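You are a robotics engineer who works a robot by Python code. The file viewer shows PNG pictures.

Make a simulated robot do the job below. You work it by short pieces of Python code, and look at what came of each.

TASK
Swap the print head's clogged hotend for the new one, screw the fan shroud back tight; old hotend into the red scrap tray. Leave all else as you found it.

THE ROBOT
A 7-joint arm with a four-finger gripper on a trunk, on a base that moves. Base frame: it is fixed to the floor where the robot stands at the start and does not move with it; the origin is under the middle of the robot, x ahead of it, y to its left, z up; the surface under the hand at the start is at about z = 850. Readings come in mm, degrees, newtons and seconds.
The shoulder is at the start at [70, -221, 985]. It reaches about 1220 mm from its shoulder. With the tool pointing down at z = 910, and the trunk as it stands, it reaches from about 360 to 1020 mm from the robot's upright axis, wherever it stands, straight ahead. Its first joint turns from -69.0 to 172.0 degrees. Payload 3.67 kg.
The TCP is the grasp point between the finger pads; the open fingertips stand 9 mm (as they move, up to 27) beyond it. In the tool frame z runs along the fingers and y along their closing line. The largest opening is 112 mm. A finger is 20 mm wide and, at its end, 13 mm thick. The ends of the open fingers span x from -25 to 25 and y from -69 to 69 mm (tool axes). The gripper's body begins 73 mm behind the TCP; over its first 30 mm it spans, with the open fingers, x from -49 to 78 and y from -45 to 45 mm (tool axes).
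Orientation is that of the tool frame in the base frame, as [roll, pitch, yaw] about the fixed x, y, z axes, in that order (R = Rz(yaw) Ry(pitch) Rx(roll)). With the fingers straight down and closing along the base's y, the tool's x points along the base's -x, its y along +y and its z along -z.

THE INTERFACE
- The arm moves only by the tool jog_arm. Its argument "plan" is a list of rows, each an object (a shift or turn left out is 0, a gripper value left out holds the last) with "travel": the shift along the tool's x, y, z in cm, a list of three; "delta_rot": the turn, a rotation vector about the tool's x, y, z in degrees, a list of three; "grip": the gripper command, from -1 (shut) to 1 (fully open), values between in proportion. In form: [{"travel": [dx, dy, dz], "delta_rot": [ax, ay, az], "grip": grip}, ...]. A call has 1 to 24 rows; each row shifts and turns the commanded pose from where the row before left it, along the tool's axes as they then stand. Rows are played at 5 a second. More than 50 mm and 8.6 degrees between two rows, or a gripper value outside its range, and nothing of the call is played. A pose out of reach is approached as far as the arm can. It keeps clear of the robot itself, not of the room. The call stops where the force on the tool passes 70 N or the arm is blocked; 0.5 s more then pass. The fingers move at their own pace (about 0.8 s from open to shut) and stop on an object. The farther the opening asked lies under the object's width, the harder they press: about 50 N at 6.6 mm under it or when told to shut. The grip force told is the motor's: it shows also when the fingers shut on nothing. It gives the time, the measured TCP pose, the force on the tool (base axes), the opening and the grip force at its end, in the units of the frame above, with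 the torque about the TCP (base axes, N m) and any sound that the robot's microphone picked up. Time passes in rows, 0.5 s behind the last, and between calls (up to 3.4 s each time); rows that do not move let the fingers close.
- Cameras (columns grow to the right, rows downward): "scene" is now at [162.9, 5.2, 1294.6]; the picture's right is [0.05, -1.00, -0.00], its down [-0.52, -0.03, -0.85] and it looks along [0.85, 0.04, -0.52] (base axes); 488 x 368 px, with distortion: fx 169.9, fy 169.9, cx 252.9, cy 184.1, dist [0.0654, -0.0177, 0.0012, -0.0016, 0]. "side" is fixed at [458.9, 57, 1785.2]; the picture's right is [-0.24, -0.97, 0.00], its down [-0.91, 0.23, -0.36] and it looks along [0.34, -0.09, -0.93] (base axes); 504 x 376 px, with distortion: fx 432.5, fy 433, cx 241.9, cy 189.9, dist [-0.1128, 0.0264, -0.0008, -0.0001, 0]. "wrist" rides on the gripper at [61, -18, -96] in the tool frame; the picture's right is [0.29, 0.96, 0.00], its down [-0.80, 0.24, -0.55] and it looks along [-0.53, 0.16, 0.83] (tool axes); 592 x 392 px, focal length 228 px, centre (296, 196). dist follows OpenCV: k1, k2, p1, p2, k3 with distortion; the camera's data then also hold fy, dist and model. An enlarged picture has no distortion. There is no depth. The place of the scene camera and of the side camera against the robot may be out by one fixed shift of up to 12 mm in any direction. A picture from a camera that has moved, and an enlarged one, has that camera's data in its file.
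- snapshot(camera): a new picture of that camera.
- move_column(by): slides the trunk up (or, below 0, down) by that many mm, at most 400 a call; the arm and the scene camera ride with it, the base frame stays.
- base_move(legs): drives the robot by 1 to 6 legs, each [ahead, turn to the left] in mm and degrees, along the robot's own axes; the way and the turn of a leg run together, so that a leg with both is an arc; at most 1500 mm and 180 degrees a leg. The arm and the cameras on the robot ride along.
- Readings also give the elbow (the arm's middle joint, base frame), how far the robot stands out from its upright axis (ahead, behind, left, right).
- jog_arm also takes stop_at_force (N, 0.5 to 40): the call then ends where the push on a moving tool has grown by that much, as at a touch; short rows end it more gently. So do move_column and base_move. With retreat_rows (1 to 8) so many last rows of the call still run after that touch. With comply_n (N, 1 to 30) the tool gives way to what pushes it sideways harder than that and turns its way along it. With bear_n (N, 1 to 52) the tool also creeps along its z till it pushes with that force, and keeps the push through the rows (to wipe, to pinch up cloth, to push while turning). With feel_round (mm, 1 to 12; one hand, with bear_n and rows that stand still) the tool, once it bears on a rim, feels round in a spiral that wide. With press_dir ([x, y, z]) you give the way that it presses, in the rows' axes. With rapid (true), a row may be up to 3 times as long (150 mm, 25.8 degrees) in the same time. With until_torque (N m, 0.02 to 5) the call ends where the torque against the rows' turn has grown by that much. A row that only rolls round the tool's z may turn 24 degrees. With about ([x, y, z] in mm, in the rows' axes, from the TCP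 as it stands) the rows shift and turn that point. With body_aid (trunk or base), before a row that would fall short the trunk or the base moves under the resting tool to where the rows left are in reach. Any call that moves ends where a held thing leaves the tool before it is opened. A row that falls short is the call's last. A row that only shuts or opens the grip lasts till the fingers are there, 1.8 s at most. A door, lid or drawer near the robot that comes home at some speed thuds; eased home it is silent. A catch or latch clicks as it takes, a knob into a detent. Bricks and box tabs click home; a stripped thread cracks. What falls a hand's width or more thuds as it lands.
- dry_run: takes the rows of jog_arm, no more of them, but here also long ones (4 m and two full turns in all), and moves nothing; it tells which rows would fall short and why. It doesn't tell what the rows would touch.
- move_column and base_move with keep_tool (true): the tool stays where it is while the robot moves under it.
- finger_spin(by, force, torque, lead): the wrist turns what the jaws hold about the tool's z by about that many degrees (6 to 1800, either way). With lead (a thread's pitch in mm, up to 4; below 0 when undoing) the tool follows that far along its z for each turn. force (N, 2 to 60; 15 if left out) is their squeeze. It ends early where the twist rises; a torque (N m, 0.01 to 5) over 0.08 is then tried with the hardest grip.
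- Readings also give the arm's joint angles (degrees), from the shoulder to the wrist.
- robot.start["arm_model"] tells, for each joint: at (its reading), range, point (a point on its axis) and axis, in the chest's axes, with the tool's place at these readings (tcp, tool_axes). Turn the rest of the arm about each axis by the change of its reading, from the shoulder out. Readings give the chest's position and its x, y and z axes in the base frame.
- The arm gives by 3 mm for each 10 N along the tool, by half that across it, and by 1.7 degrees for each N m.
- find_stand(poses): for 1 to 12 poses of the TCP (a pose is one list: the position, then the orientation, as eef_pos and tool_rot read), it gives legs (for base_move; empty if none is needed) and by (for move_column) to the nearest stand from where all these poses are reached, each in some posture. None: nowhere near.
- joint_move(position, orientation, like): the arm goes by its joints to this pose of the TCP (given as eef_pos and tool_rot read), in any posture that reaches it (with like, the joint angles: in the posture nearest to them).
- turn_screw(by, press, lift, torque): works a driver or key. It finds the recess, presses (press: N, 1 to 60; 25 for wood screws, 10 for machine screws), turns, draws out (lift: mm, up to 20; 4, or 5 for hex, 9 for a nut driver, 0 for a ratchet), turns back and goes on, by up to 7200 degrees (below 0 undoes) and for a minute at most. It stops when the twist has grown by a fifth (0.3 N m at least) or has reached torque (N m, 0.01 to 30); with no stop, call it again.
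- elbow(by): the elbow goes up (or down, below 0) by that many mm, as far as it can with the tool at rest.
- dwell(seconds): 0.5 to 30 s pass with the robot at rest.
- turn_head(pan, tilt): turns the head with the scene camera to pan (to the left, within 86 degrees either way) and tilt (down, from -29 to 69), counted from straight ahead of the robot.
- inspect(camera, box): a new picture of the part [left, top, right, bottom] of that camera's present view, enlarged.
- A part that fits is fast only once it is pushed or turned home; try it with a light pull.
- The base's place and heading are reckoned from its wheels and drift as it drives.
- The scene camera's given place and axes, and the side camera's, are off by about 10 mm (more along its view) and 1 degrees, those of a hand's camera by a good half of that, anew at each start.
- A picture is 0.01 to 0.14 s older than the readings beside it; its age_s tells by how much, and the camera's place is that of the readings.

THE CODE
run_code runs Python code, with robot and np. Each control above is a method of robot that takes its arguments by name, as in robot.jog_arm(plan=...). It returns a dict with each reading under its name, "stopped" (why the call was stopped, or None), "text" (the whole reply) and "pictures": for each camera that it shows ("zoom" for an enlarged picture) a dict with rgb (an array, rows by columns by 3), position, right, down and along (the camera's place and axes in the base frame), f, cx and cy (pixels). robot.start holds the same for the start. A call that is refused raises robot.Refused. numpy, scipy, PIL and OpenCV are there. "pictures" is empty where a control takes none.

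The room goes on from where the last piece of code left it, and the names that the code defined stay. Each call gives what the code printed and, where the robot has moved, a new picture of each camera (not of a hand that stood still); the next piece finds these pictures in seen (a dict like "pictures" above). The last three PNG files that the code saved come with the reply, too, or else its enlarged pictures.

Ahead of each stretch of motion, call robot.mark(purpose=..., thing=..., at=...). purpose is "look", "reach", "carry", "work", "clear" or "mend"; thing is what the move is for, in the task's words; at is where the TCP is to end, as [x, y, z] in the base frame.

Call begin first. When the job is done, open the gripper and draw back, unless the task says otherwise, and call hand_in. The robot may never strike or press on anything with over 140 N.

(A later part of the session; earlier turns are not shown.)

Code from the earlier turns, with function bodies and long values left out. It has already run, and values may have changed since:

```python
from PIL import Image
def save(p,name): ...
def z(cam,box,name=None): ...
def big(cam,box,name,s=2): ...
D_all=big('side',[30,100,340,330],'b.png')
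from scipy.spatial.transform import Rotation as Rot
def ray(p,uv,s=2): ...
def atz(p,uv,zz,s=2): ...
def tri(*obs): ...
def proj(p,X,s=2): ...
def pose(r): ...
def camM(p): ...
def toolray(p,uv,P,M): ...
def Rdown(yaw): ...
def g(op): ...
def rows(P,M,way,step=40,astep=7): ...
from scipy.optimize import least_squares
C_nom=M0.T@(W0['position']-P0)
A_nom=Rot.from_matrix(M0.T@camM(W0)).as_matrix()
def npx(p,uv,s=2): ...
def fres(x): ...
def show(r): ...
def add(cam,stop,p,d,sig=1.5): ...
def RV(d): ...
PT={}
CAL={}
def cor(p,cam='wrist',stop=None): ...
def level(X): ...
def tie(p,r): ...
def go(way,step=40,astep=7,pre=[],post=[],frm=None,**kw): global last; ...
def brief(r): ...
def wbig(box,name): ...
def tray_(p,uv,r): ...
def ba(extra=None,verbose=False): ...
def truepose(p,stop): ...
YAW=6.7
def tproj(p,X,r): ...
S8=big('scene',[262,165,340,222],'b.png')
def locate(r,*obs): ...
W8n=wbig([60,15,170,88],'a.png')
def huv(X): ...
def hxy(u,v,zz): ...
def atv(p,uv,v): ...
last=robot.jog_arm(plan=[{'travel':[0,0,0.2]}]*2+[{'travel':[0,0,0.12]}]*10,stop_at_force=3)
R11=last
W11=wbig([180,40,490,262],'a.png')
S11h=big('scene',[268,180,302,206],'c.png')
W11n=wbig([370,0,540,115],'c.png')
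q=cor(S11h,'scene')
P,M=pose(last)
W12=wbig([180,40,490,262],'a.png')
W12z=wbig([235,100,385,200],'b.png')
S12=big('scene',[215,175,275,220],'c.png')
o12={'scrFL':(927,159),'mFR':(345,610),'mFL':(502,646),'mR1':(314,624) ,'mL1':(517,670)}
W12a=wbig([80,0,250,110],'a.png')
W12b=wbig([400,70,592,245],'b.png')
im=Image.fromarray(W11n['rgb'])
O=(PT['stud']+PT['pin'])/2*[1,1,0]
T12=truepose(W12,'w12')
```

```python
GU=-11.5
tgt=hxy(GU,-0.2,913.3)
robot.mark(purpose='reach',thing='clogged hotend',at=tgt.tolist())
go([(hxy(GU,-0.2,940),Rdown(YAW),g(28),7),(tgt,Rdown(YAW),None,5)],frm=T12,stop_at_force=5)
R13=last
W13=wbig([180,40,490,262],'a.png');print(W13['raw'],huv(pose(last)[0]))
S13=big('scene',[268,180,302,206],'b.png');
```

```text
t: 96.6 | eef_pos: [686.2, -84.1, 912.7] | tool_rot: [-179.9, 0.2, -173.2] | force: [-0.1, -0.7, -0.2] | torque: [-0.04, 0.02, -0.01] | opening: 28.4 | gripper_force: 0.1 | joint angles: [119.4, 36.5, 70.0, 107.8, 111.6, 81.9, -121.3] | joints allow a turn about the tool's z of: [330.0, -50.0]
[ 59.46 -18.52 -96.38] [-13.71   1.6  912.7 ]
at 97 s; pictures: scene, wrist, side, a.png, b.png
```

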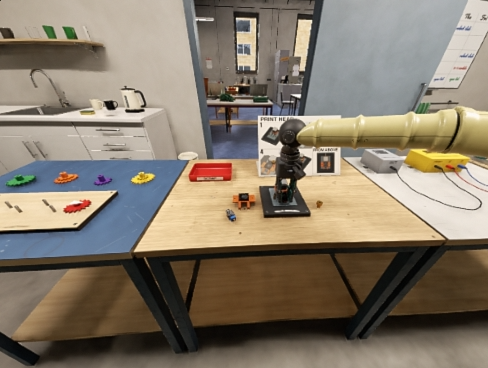

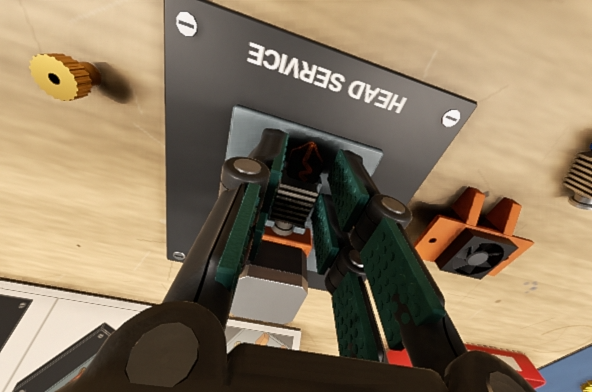

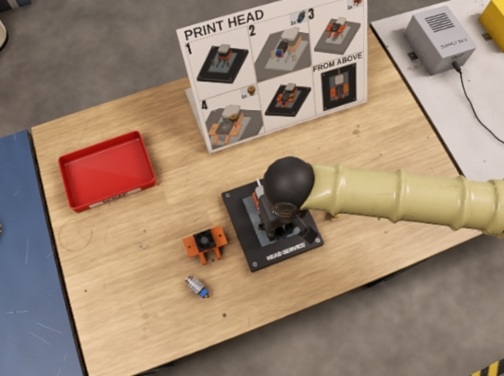

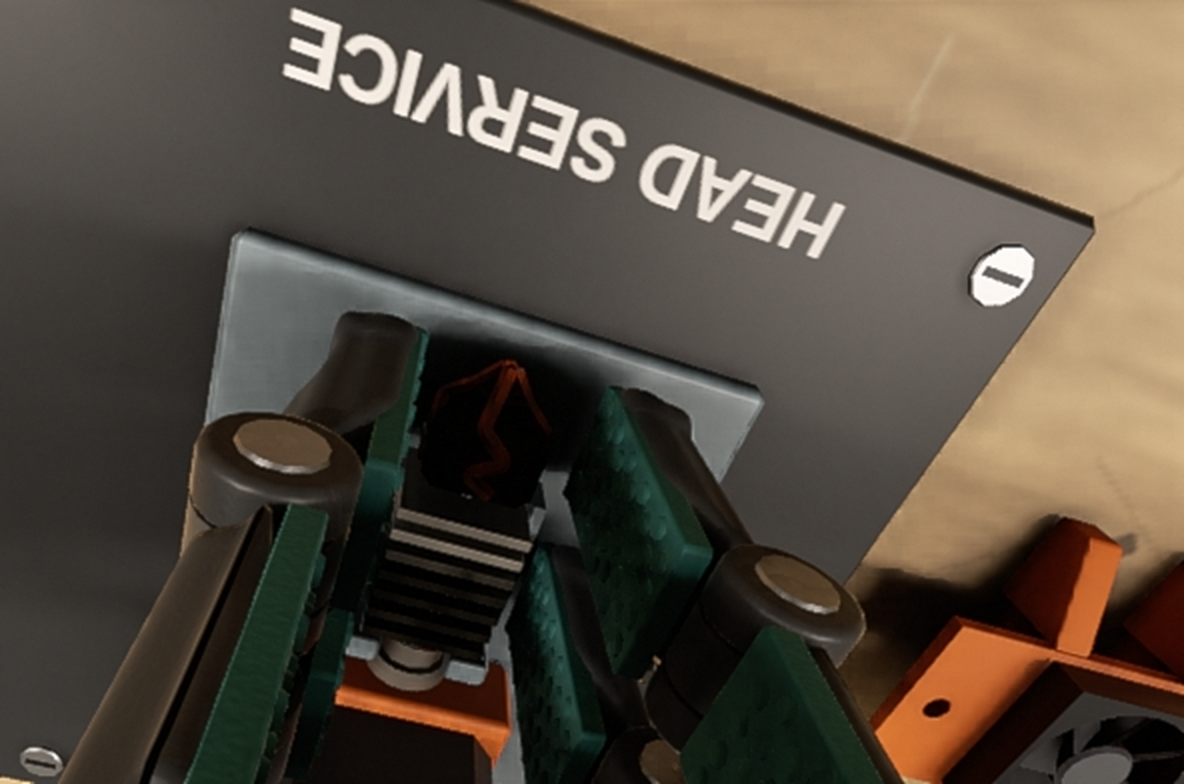

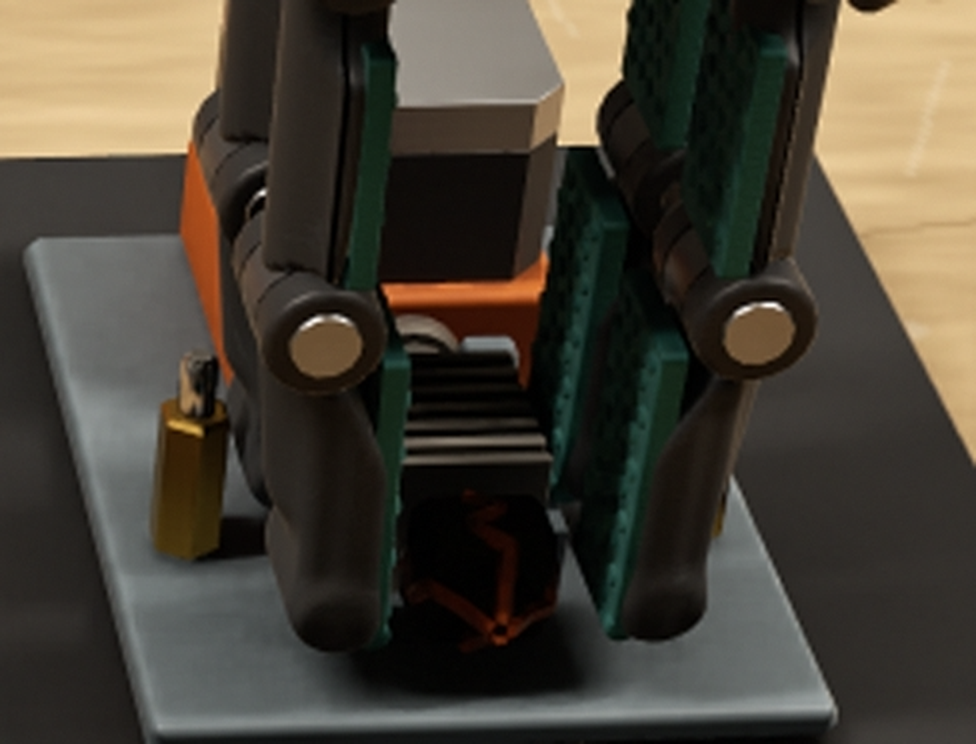

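```python
o13={'scrFL':(1002,275),'scrBR':(40,762),'oFR':(401,506),'oFL':(531,543),'oBL':(486,666),'pHR':(937,708)}
T13=locate(R13,(W13,o13));print(huv(T13[0]))
dv=float(np.clip(-0.2-huv(T13[0])[1],-1.5,1.5))
last=robot.jog_arm(plan=[{'travel':[0,dv/10,0],'grip':g(17)},{},{},{}]);brief(last)
R14=last;W14=wbig([180,40,490,262],'c.png');W14z=wbig([235,125,400,245],'c.png')
robot.mark(purpose='carry',thing='clogged hotend',at=[905,262,895])
last=robot.jog_arm(plan=[{'travel':[0,0,-0.3]}]+[{'travel':[0,0,-0.5]}]*3+[{'travel':[0,0,-1.0]}]*2,stop_at_force=15);brief(last)
R15=last
W15=wbig([235,125,400,245],'a.png')
S15=big('scene',[268,180,302,206],'b.png');
q=cor(D_all,'side');print([atz(q,u,880) for u in [(105,188),(368,103),(421,262),(155,355)]])
St=big('scene',[183,152,240,192],'c.png')
```

```text
located [687.74 -84.94 913.29] [-179.88    0.12 -173.13] d [ 1.54 -0.84  0.59 -0.03  0.08  0.07] rms 2.04
[-12.28   0.58 913.29]
t: 97.8 | eef_pos: [686.8, -85.3, 914.2] | tool_rot: [-179.9, -0.1, -173.2] | force: [-0.1, 0.3, 3.0] | mean force: [-0.11, 0.36, 2.89] | torque: [0.02, -0.07, -0.01] | opening: 21.9 | gripper_force: 29.0 | joint angles: [119.4, 36.6, 70.0, 107.6, 111.9, 82.1, -121.5] | joints allow a turn about the tool's z of: [330.0, -50.0]
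t: 99.8 | eef_pos: [689.2, -85.5, 949.6] | tool_rot: [-179.9, -0.3, -173.1] | force: [-0.1, 0.2, 0.1] | torque: [-0.01, 0.01, 0.0] | opening: 21.9 | gripper_force: 29.0 | joint angles: [121.4, 36.3, 71.3, 106.0, 114.4, 84.7, -122.6] | joints allow a turn about the tool's z of: [330.0, -50.0]
[array([971.42, 359.47, 880.  ]), array([994.69, 164.07, 880.  ]), array([859.27, 148.61, 880.  ]), array([835.19, 338.58, 880.  ])]
at 100 s; pictures: scene, wrist, side, a.png, b.png, c.png
```

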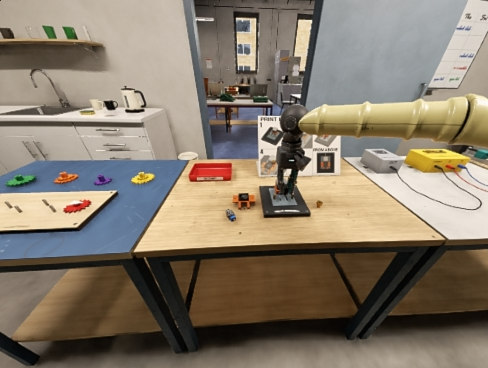

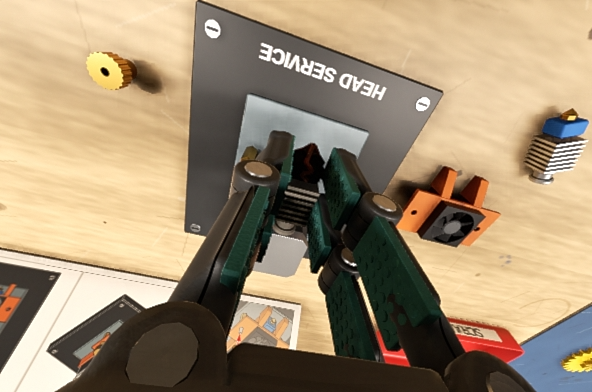

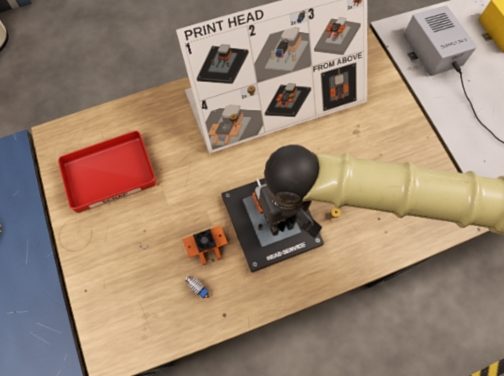

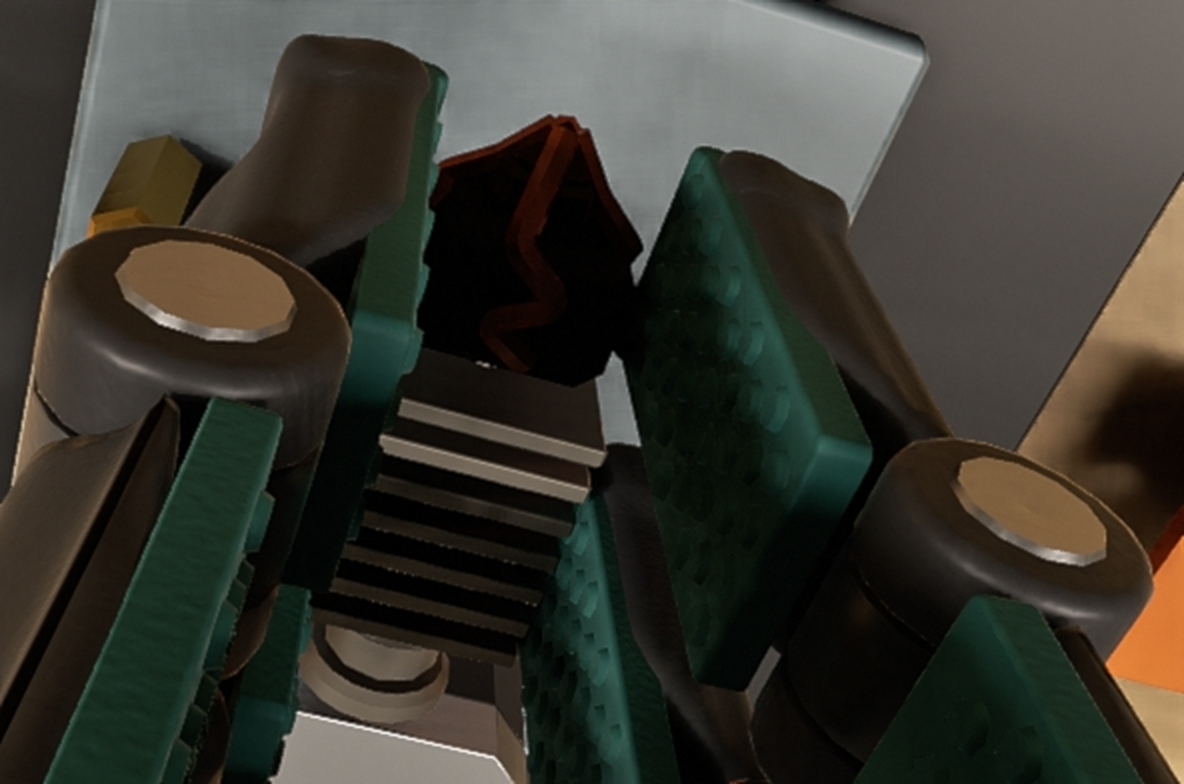

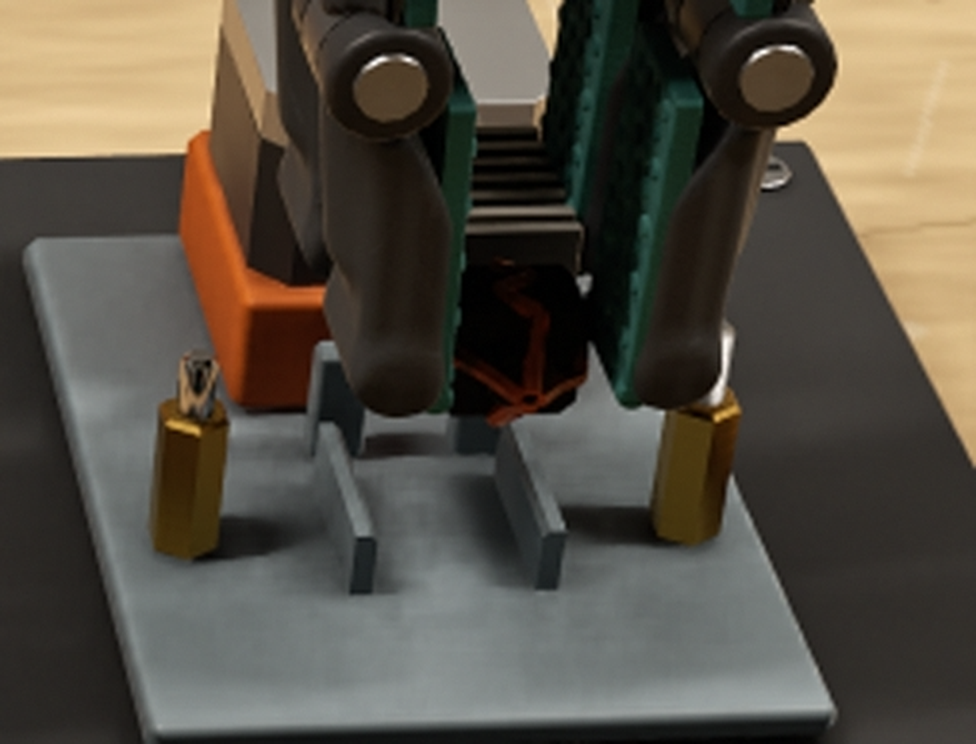

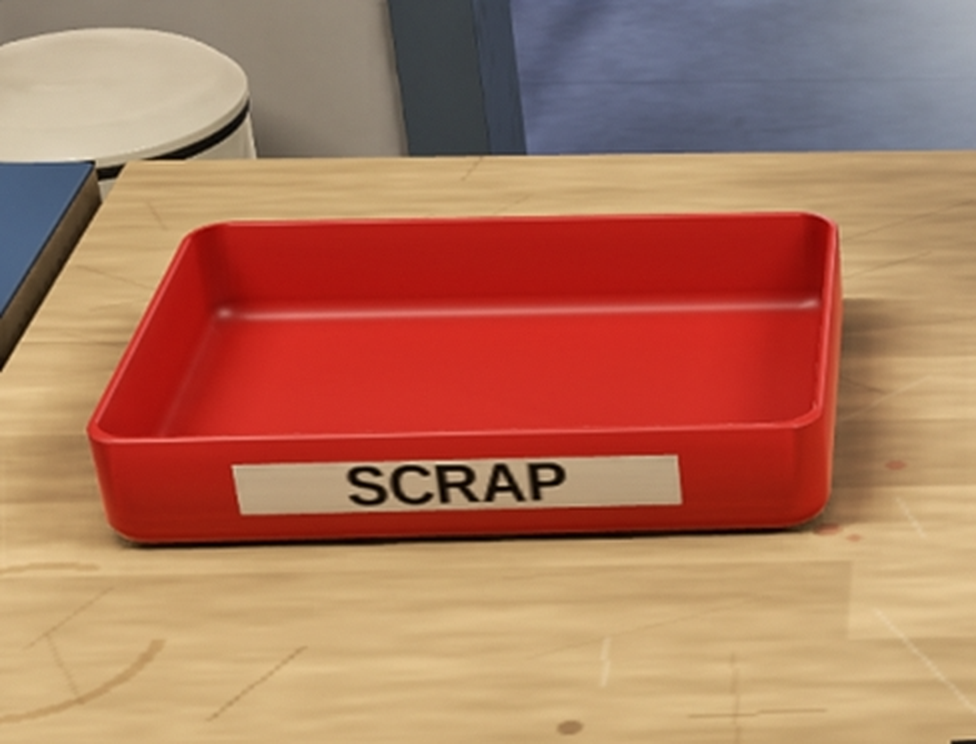

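```python
print(tri((cor(St,'scene'),(232,466)),(cor(D_all,'side'),(205,339))), atz(cor(St,'scene'),(460,433),888),atz(cor(St,'scene'),(470,535),848.5))
P,M=pose(last)
way=[([689,-72,975],Rdown(YAW)),([700,0,982],Rdown(YAW)),([790,140,975],Rdown(12)),([872,222,962],Rdown(16)),([895,240,935],Rdown(18)),([897,241,902],Rdown(18),None,17)]
d=robot.dry_run(plan=rows(P,M,way+[([897,241,888],Rdown(18))]));print(d['text'])
if 'short' not in d['text'] or 'no row' in d['text']:
    robot.mark(purpose='carry',thing='clogged hotend',at=[897,241,891])
    go(way)
    last=robot.jog_arm(plan=[{'travel':[0,0,0.25]}]*2+[{'travel':[0,0,0.15]}]*8,stop_at_force=3);brief(last)
big('scene',[183,152,240,192],'c.png');
```

```text
(array([840.95, 306.79, 873.4 ]), array([1.24, 1.24])) [838.37 242.54 888.  ] [850.05 247.6  848.5 ]
every row is in reach
t: 103.0 | eef_pos: [897.6, 239.8, 903.8] | tool_rot: [-179.9, 0.2, -162.3] | force: [0.1, 0.6, 0.2] | torque: [0.02, 0.01, -0.01] | opening: 21.9 | gripper_force: 28.2 | joint angles: [105.8, -9.0, 74.5, 43.0, 113.4, 89.4, -148.0] | joints allow a turn about the tool's z of: [330.0, -20.0]
t: 105.2 | eef_pos: [897.9, 238.7, 891.8] | tool_rot: [-179.9, 0.2, -162.3] | force: [0.9, -0.2, 1.7] | torque: [-0.05, 0.0, -0.01] | opening: 21.9 | gripper_force: 29.3 | joint angles: [105.1, -8.8, 74.3, 43.6, 113.1, 88.7, -147.7] | joints allow a turn about the tool's z of: [330.0, -20.0] | stopped in row 9: the force on the tool changed by as much as was asked; the commanded pose now lies on the row's line, as far along as the tool got
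at 105 s; pictures: scene, wrist, side, c.png
```

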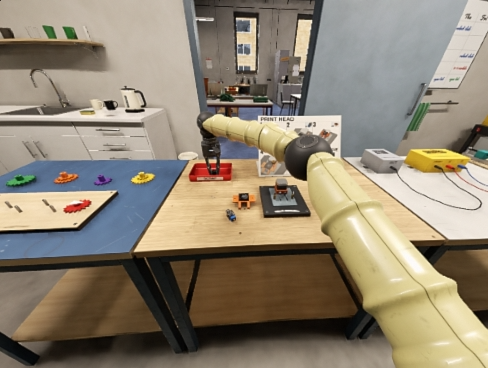

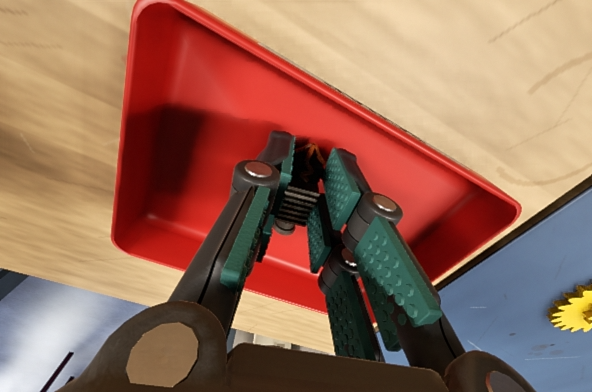

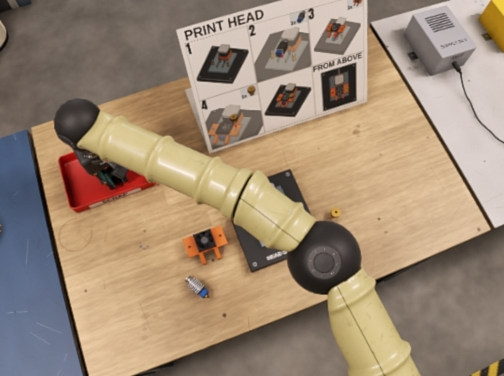

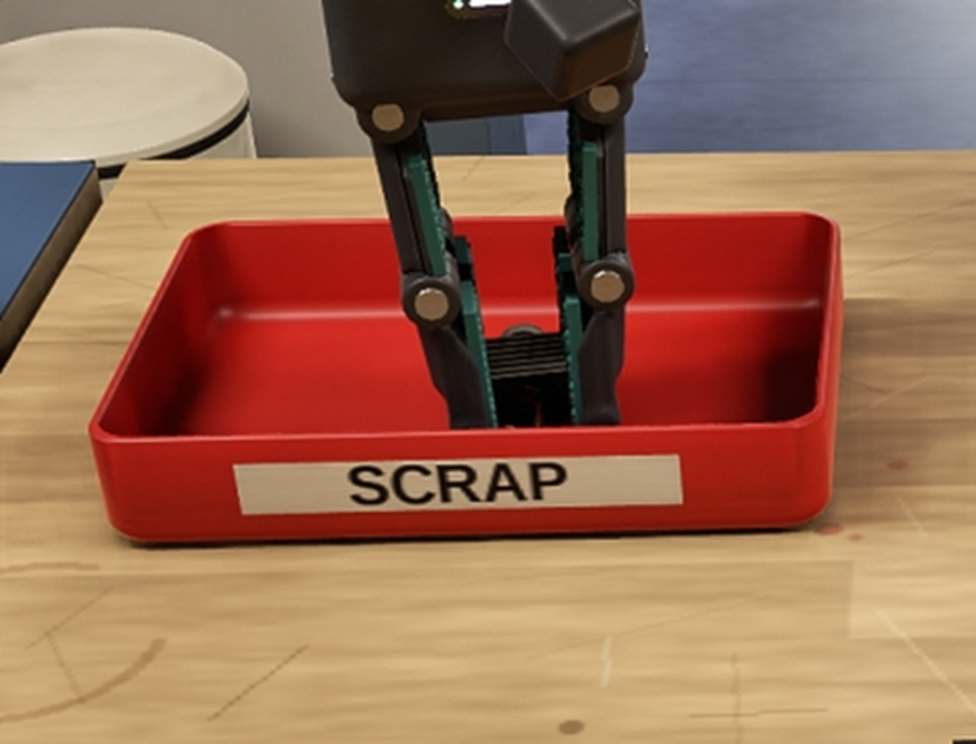

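```python
HC=(PT['hFR']+PT['hFL']+PT['hBR']+PT['hBL'])/4
dd=(PT['hBR']+PT['hBL'])/2-PT['htip'];HY=np.degrees(np.arctan2(dd[1],dd[0]));print(HC,HY)
hd=np.array([np.cos(np.radians(HY)),np.sin(np.radians(HY)),0])
HG=HC*[1,1,0]-12.5*hd+[0,0,888.0]
robot.mark(purpose='clear',thing='clogged hotend',at=[897,239,935])
P,M=pose(last)
go([(P+[0,0,14],M,None,14),(P+[-2,0,44],M,None,30)],pre=[{'grip':g(36)}])
robot.mark(purpose='reach',thing='new hotend',at=HG.tolist())
way=[([865,228,958],Rdown(18)),([760,195,960],Rdown(23)),([650,138,950],Rdown(31)),(HG+[6,4,52],Rdown(HY)),(HG+[0,0,34],Rdown(HY))]
d=robot.dry_run(plan=rows(*pose(last),way+[(HG,Rdown(HY))]));print(d['text'])
if d['text'].startswith('every'):
    go(way)
R16=last
W16=wbig([180,40,490,262],'a.png');W16z=wbig([235,110,400,230],'b.png')
Dseat=big('side',[240,190,310,250],'c.png')
```

```text
[610.82 111.15 870.22] 34.28158181378394
t: 106.7 | eef_pos: [895.5, 240.3, 935.1] | tool_rot: [-180.0, 0.2, -162.3] | force: [-0.6, -0.5, -0.7] | torque: [0.01, 0.0, -0.02] | opening: 36.0 | gripper_force: 0.0 | joint angles: [107.3, -9.4, 75.7, 41.7, 113.8, 91.5, -148.5] | joints allow a turn about the tool's z of: [330.0, -20.0]
every row is in reach
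t: 109.6 | eef_pos: [601.4, 103.4, 922.6] | tool_rot: [-179.6, -0.1, -145.8] | force: [0.1, 0.1, 0.5] | torque: [0.02, 0.02, -0.01] | opening: 36.0 | gripper_force: 0.0 | joint angles: [116.5, 20.1, 79.1, 108.8, 113.1, 81.5, -129.7] | joints allow a turn about the tool's z of: [340.0, -40.0]
at 110 s; pictures: scene, wrist, side, a.png, b.png, c.png
```

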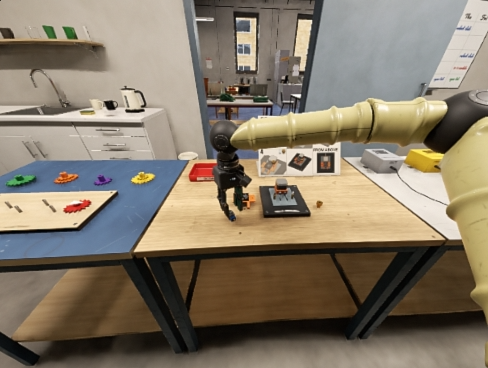

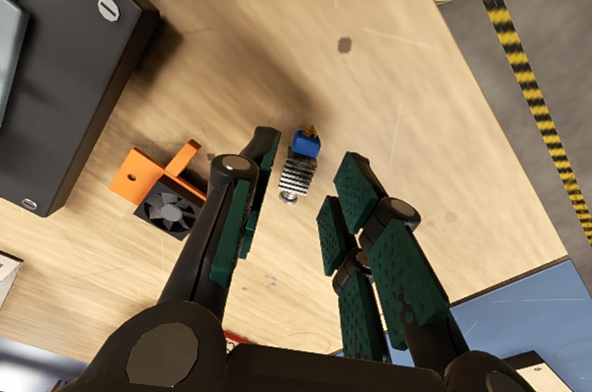

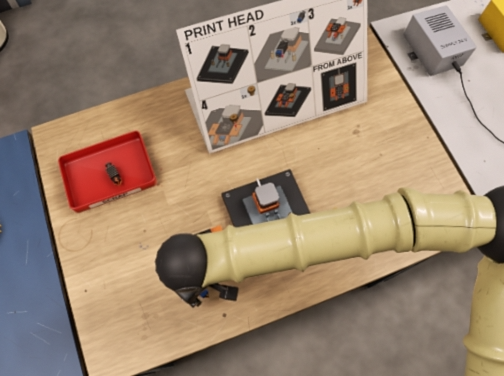

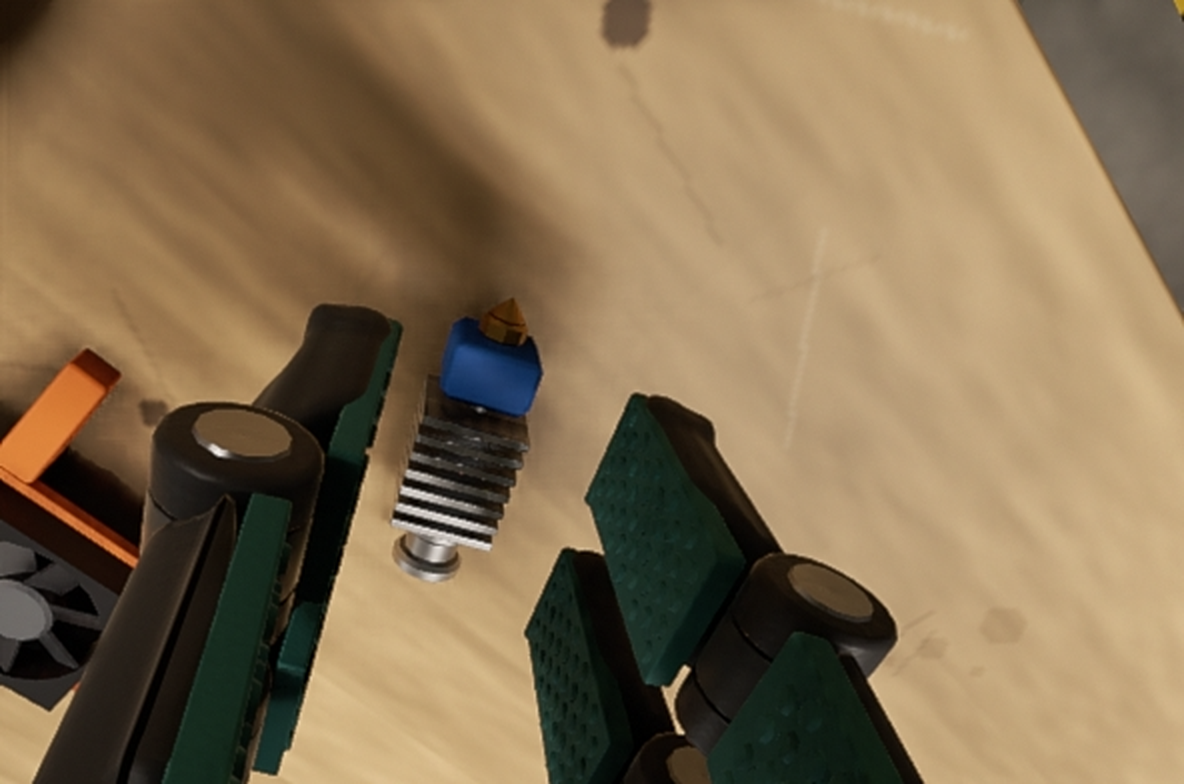

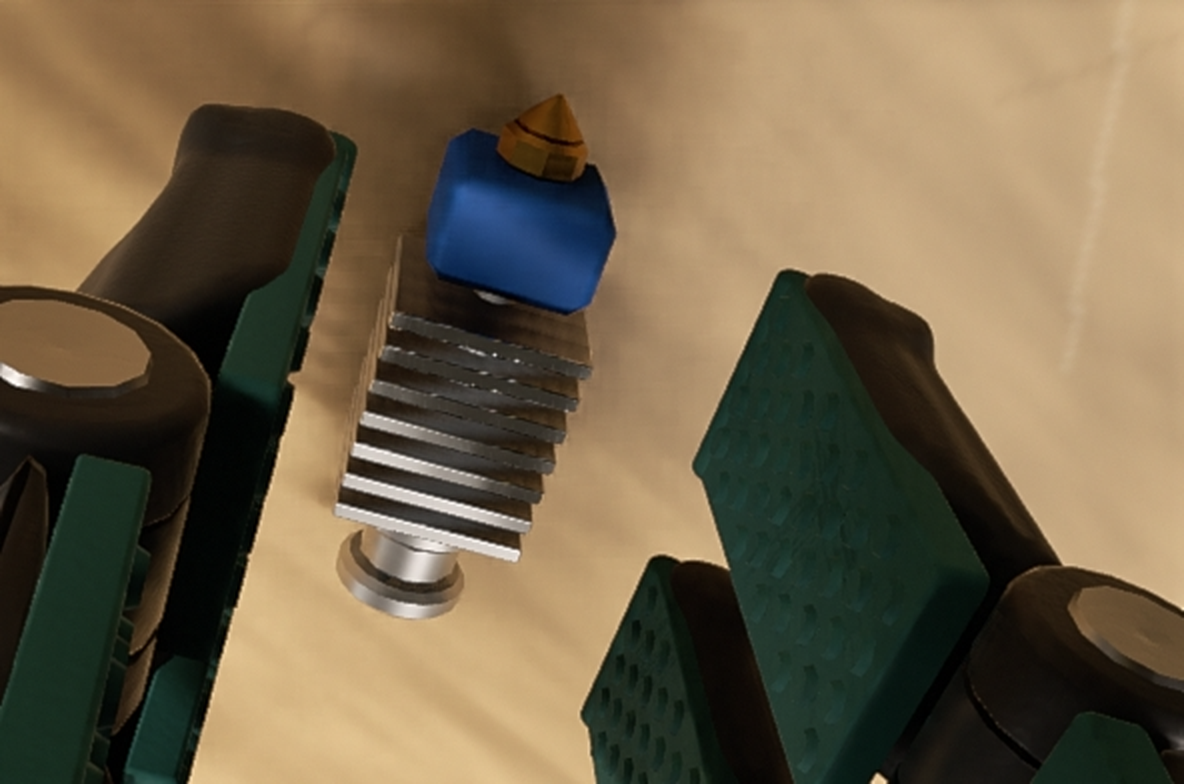

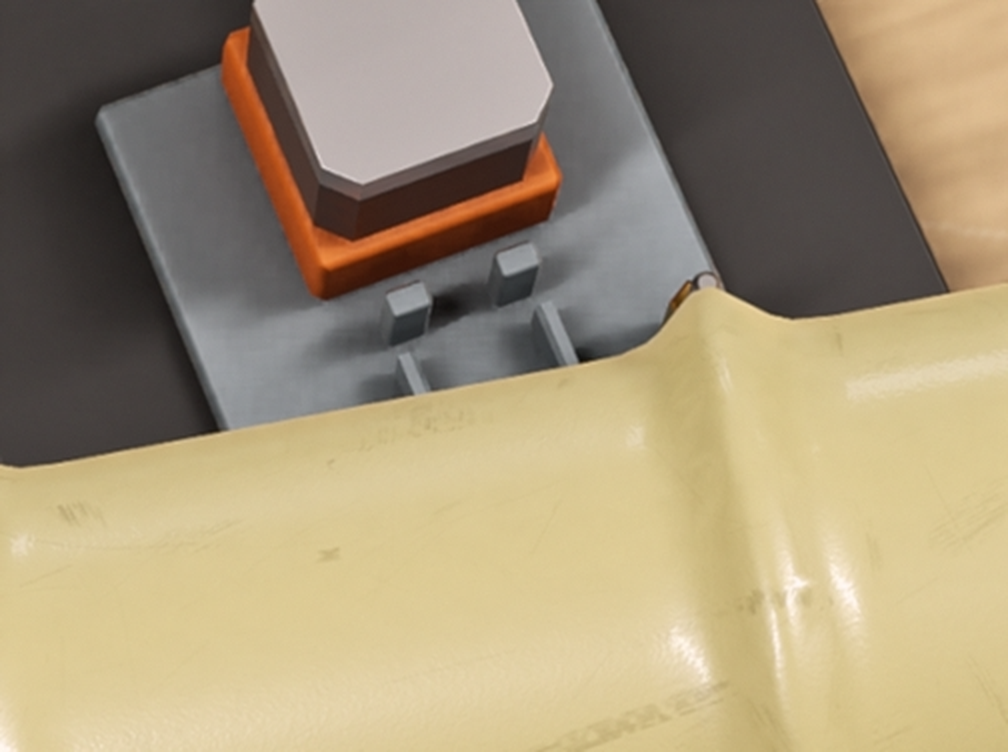

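```python
o16={'hFR':(392,314),'hFL':(591,368),'hBR':(334,516),'hBL':(519,561),'htip':(560,93)}
T16=locate(R16,(W16z,o16),(W16,{'spot4':(626,20)}))
print(T16[1].T@(HC-T16[0]))
go([(HG+[0,0,16],Rdown(HY),g(30),9),(HG,Rdown(HY),None,6)],frm=T16,stop_at_force=5)
if not last['stopped']:
    last=robot.jog_arm(plan=[{'grip':g(16.5)},{},{},{}]);brief(last)
R17=last
W17=wbig([235,125,400,245],'a.png')
Image.fromarray(W14z['rgb']).resize((1184,784),Image.LANCZOS).point(lambda v:int(255*(v/255)**0.6)).save('b.png')
```

```text
located [601.47 103.56 921.88] [-179.62   -0.09 -145.89] d [ 0.07  0.16 -0.72  0.02 -0.   -0.09] rms 1.11
[-12.07   1.38  51.64]
t: 111.3 | eef_pos: [600.4, 103.6, 889.0] | tool_rot: [179.9, 0.2, -145.8] | force: [0.5, 0.6, 0.3] | torque: [0.01, 0.01, 0.0] | opening: 30.0 | gripper_force: 0.0 | joint angles: [114.7, 20.0, 77.7, 110.0, 110.8, 79.1, -128.7] | joints allow a turn about the tool's z of: [340.0, -40.0]
t: 112.5 | eef_pos: [601.1, 104.9, 889.5] | tool_rot: [179.8, 0.2, -145.3] | force: [1.1, -0.5, 0.1] | mean force: [0.15, 0.09, 0.14] | torque: [0.0, 0.03, -0.02] | opening: 21.7 | gripper_force: 29.4 | joint angles: [114.6, 20.1, 77.7, 110.1, 110.8, 79.1, -129.1] | joints allow a turn about the tool's z of: [340.0, -40.0]
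at 113 s; pictures: scene, wrist, side, a.png, b.png
```

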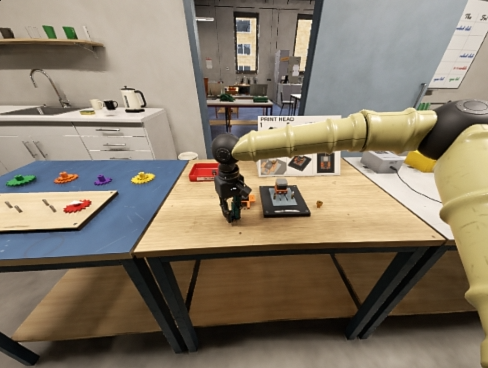

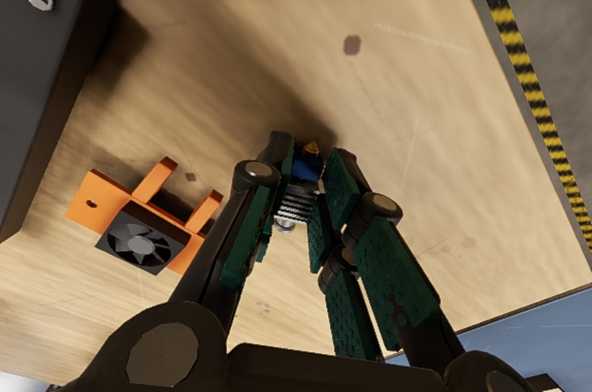

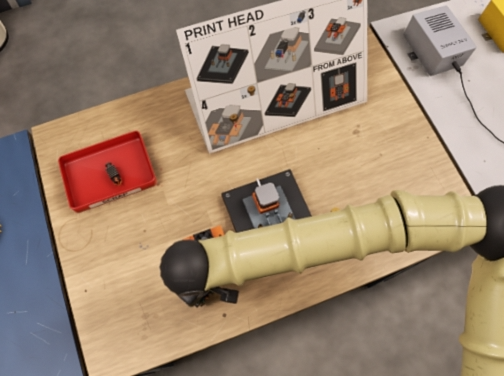

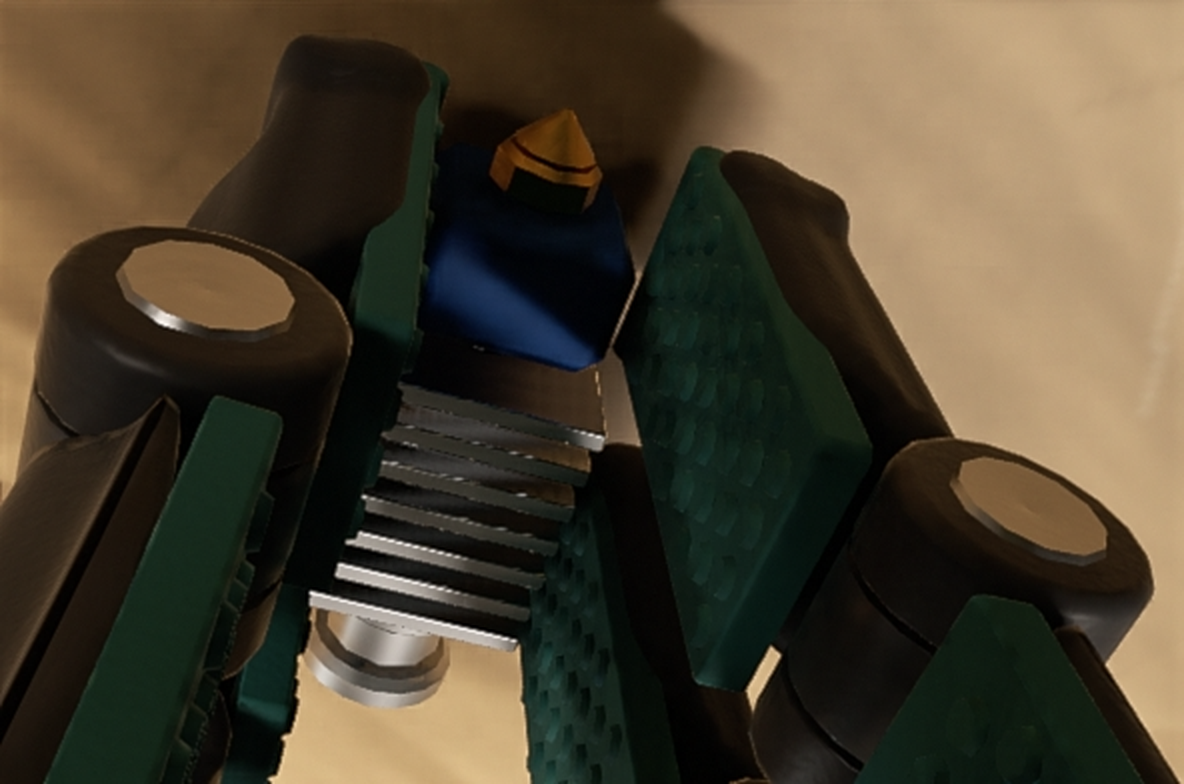

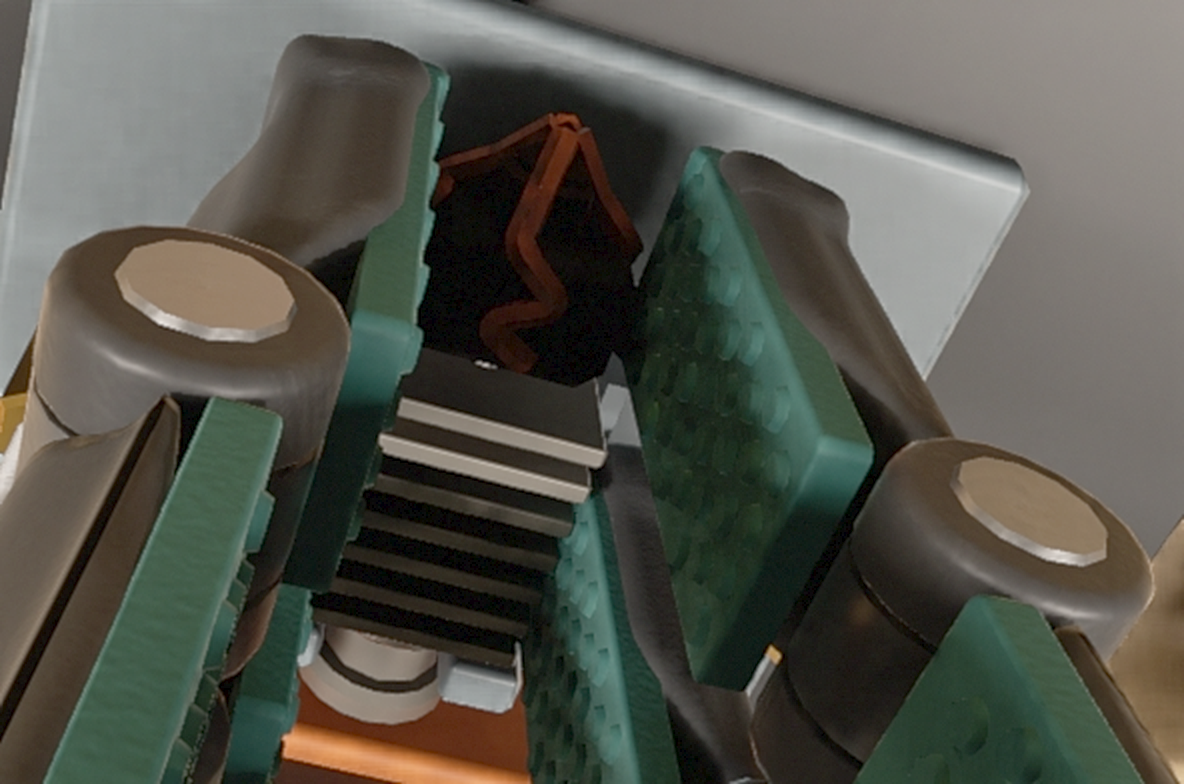

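```python
hn=np.array([-hd[1],hd[0],0])
HM={k:np.array([(PT[k]-HC)@hd,(PT[k]-HC)@hn,PT[k][2]-HC[2]]) for k in ('hFR','hFL','hBR','hBL','htip')};print(HM)
HM={'hFR':[-12.75,-10.85,0],'hFL':[-12.75,10.85,0],'hBR':[12.75,-10.85,0],'hBL':[12.75,10.85,0],'htip':[-36,0,-10.9]}
def inhand(p,d,model,x0,rs=(1,1,1)):
    C=C_nom+A_nom@CAL['wrist'][:3];A=A_nom@RV(CAL['wrist'][3:]);F=np.diag([-1.,1,-1])
    def res(x):
        o=[]
        for k,uv in d.items():
            q=A.T@(x[:3]+RV(x[3:])@F@np.array(model[k],float)-C);o+=list((q[:2]/q[2]-npx(p,uv))*2*p['f']/1.5)
        return np.r_[o,x[3:]/np.array(rs)]
    s=least_squares(res,np.r_[x0,0,0,0]);print('in hand',s.x,np.sqrt((s.fun**2).mean()).round(2));return s.x
inhand(W17,{'hFR':(403,385),'hFL':(605,439),'hBR':(308,603),'hBL':(514,652),'htip':(569,109)},HM,[-12,0,18])
inhand(W14z,{'hFR':(402,400),'hFL':(606,454),'hBR':(310,619),'hBL':(513,667)},HM,[-12,0,18])
robot.mark(purpose='carry',thing='new hotend',at=hxy(-11,-0.2,914).tolist())
P,M=pose(last)
go([(P+[0,0,14],M,None,14),([605,98,935],Rdown(32)),([630,40,962],Rdown(22)),([672,-52,964],Rdown(9)),(hxy(-12,0,955),Rdown(YAW)),(hxy(-11,-0.2,937),Rdown(YAW),None,9)],step=36)
R18=last
W18=wbig([150,10,500,250],'a.png');W18z=wbig([235,125,400,245],'b.png')
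S18=big('scene',[268,180,302,206],'c.png');
```

```text
{'hFR': array([-12.73, -10.78,   0.05]), 'hFL': array([-12.7 ,  10.8 ,  -0.13]), 'hBR': array([ 12.72, -10.75,   0.04]), 'hBL': array([12.7 , 10.73,  0.04]), 'htip': array([-35.98,  -0.01, -10.79])}
in hand [-14.2    1.95  21.92   6.84  -2.67   2.07] 5.19
in hand [-19.75   3.75  27.14   3.91  -5.05   3.24] 3.02
t: 115.3 | eef_pos: [686.5, -85.6, 935.9] | tool_rot: [-179.9, 0.0, -173.5] | force: [-0.3, -1.0, 0.3] | torque: [0.02, 0.01, 0.0] | opening: 21.7 | gripper_force: 28.8 | joint angles: [119.3, 37.0, 72.7, 106.9, 112.4, 84.7, -121.2] | joints allow a turn about the tool's z of: [330.0, -50.0]
at 115 s; pictures: scene, wrist, side, a.png, b.png, c.png
```

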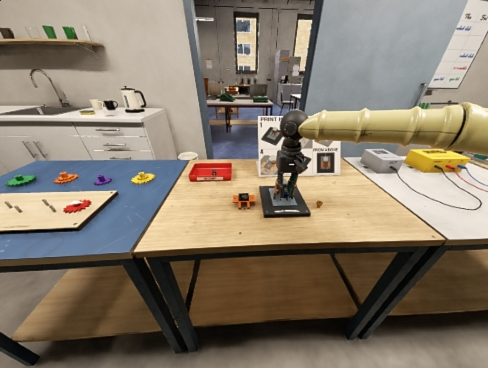

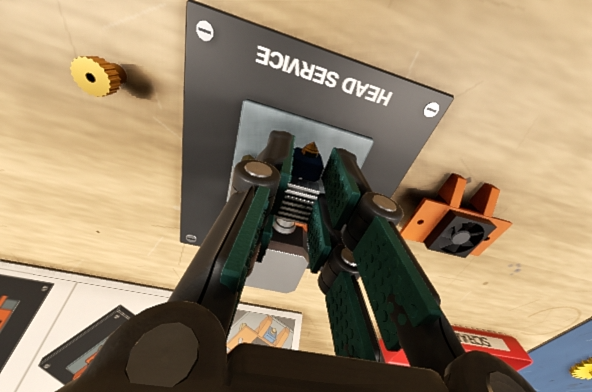

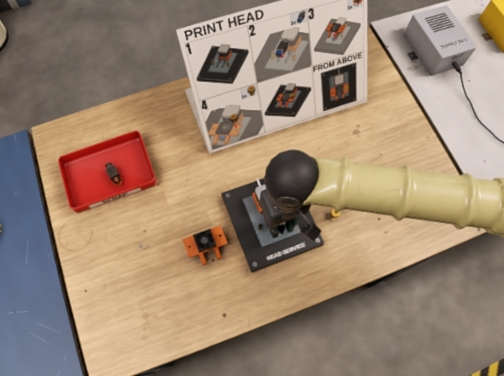

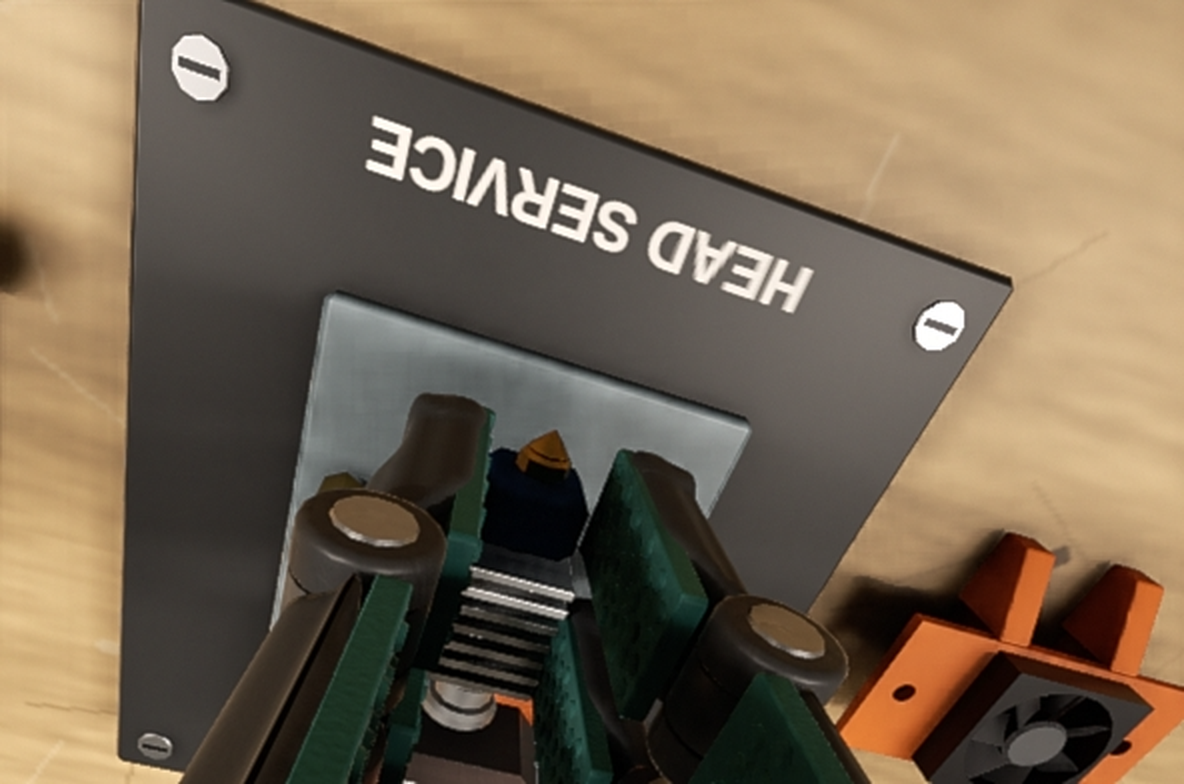

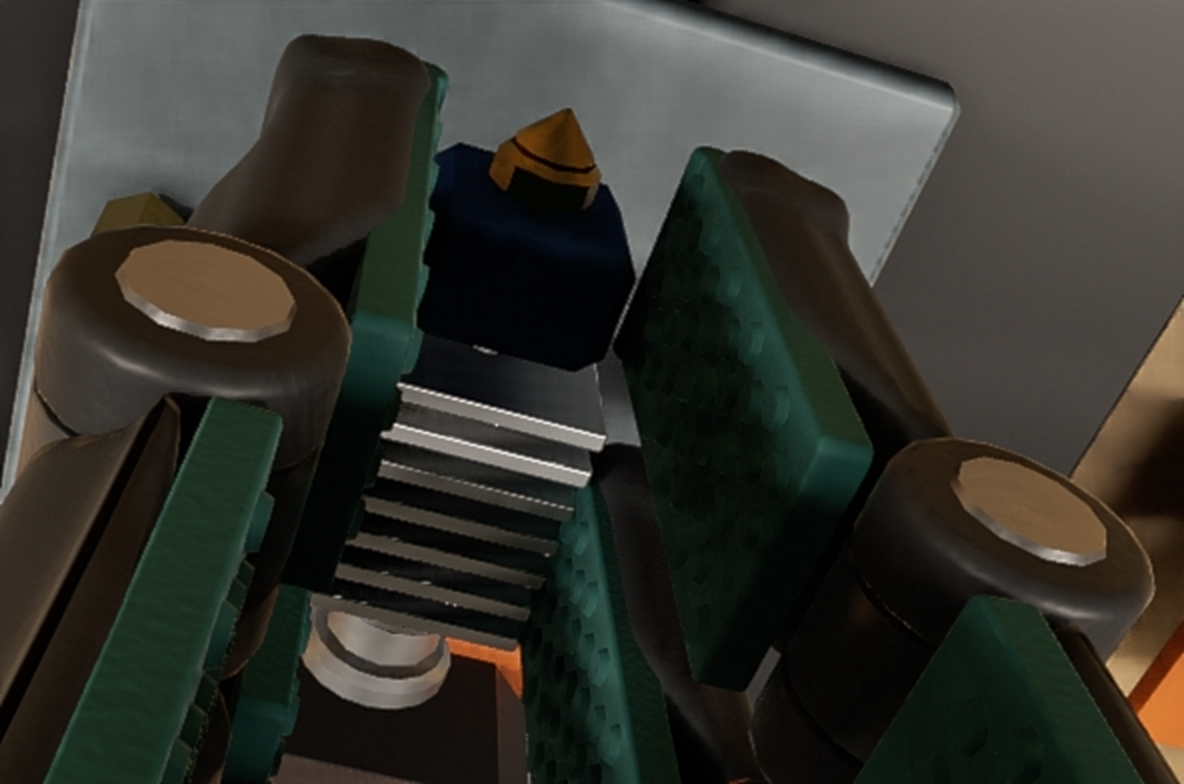

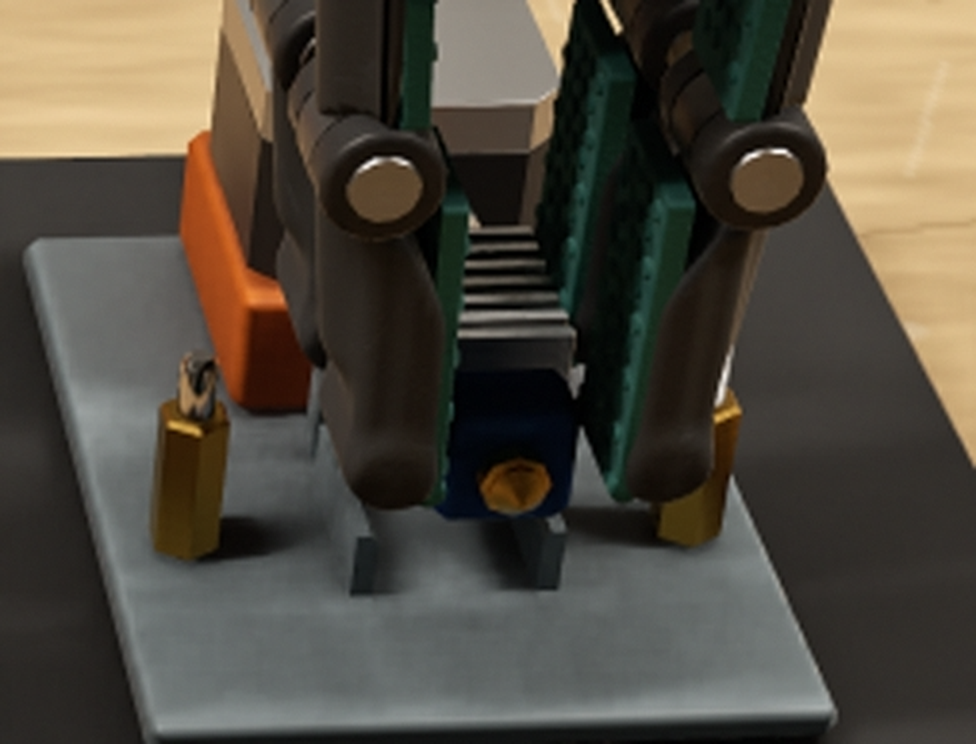

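```python
def inhand(p,d,model,x0,ps=(10,.3,1),rs=(.3,.3,.3)):
    C=C_nom+A_nom@CAL['wrist'][:3];A=A_nom@RV(CAL['wrist'][3:]);F=np.diag([-1.,1,-1])
    def res(x):
        o=[]
        for k,uv in d.items():
            q=A.T@(x[:3]+RV(x[3:])@F@np.array(model[k],float)-C);o+=list((q[:2]/q[2]-npx(p,uv))*2*p['f']/1.5)
        return np.r_[o,x[3:]/np.array(rs),(x[:3]-x0)/np.array(ps)]
    s=least_squares(res,np.r_[x0,0,0,0]);print('in hand',s.x,np.sqrt((s.fun**2).mean()).round(2));return s.x
xn=inhand(W18z,{'hFL':(605,437),'hBL':(514,652),'htip':(569,108)},HM,[-12,0,18.6],ps=(10,.3,.5))
xo=inhand(W14z,{'hFL':(606,453),'hBL':(513,667)},HM,[-12,0,18],ps=(10,.3,.5))
o18={'scrFR':(200,68),'scrFL':(939,326),'scrBR':(154,746),'pHR':(904,692),'phub':(1036,745)}
T18=locate(R18,(W18,o18));print(huv(T18[0]),'hotend',huv(T18[0]+T18[1]@xn[:3]))
Image.fromarray(W14['rgb']).resize((1184,784),Image.LANCZOS).save('a.png')
q=cor(S18,'scene')
# scene check: offsets against known points
for k,uv in (('pin',(198,355)),('mFR',(535,103)),('rlFLi',(373,538))): print(k,proj(q,PT[k])-uv)
F=np.diag([-1.,1,-1])
for k,uv in (('htip',(518,502)),('hFR',(571,336))): print(k,proj(q,T18[0]+T18[1]@(xn[:3]+F@np.array(HM[k])))-uv)
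```

```text
in hand [-12.18   0.06  18.59  -0.03   0.05   0.05] 0.21
in hand [-13.24   0.34  17.72  -0.02   0.03   0.09] 0.45
located [686.82 -86.16 936.96] [-179.9    -0.04 -173.49] d [ 0.32 -0.56  1.06 -0.    0.04  0.01] rms 0.71
[-13.34  -0.52 936.96] hotend [ -1.17  -0.53 918.36]
pin [1.13 2.68]
mFR [-1.53 -0.54]
rlFLi [1.05 1.14]
htip [6.21 5.26]
hFR [ 4.63 -4.08]
at 115 s; pictures: a.png
```

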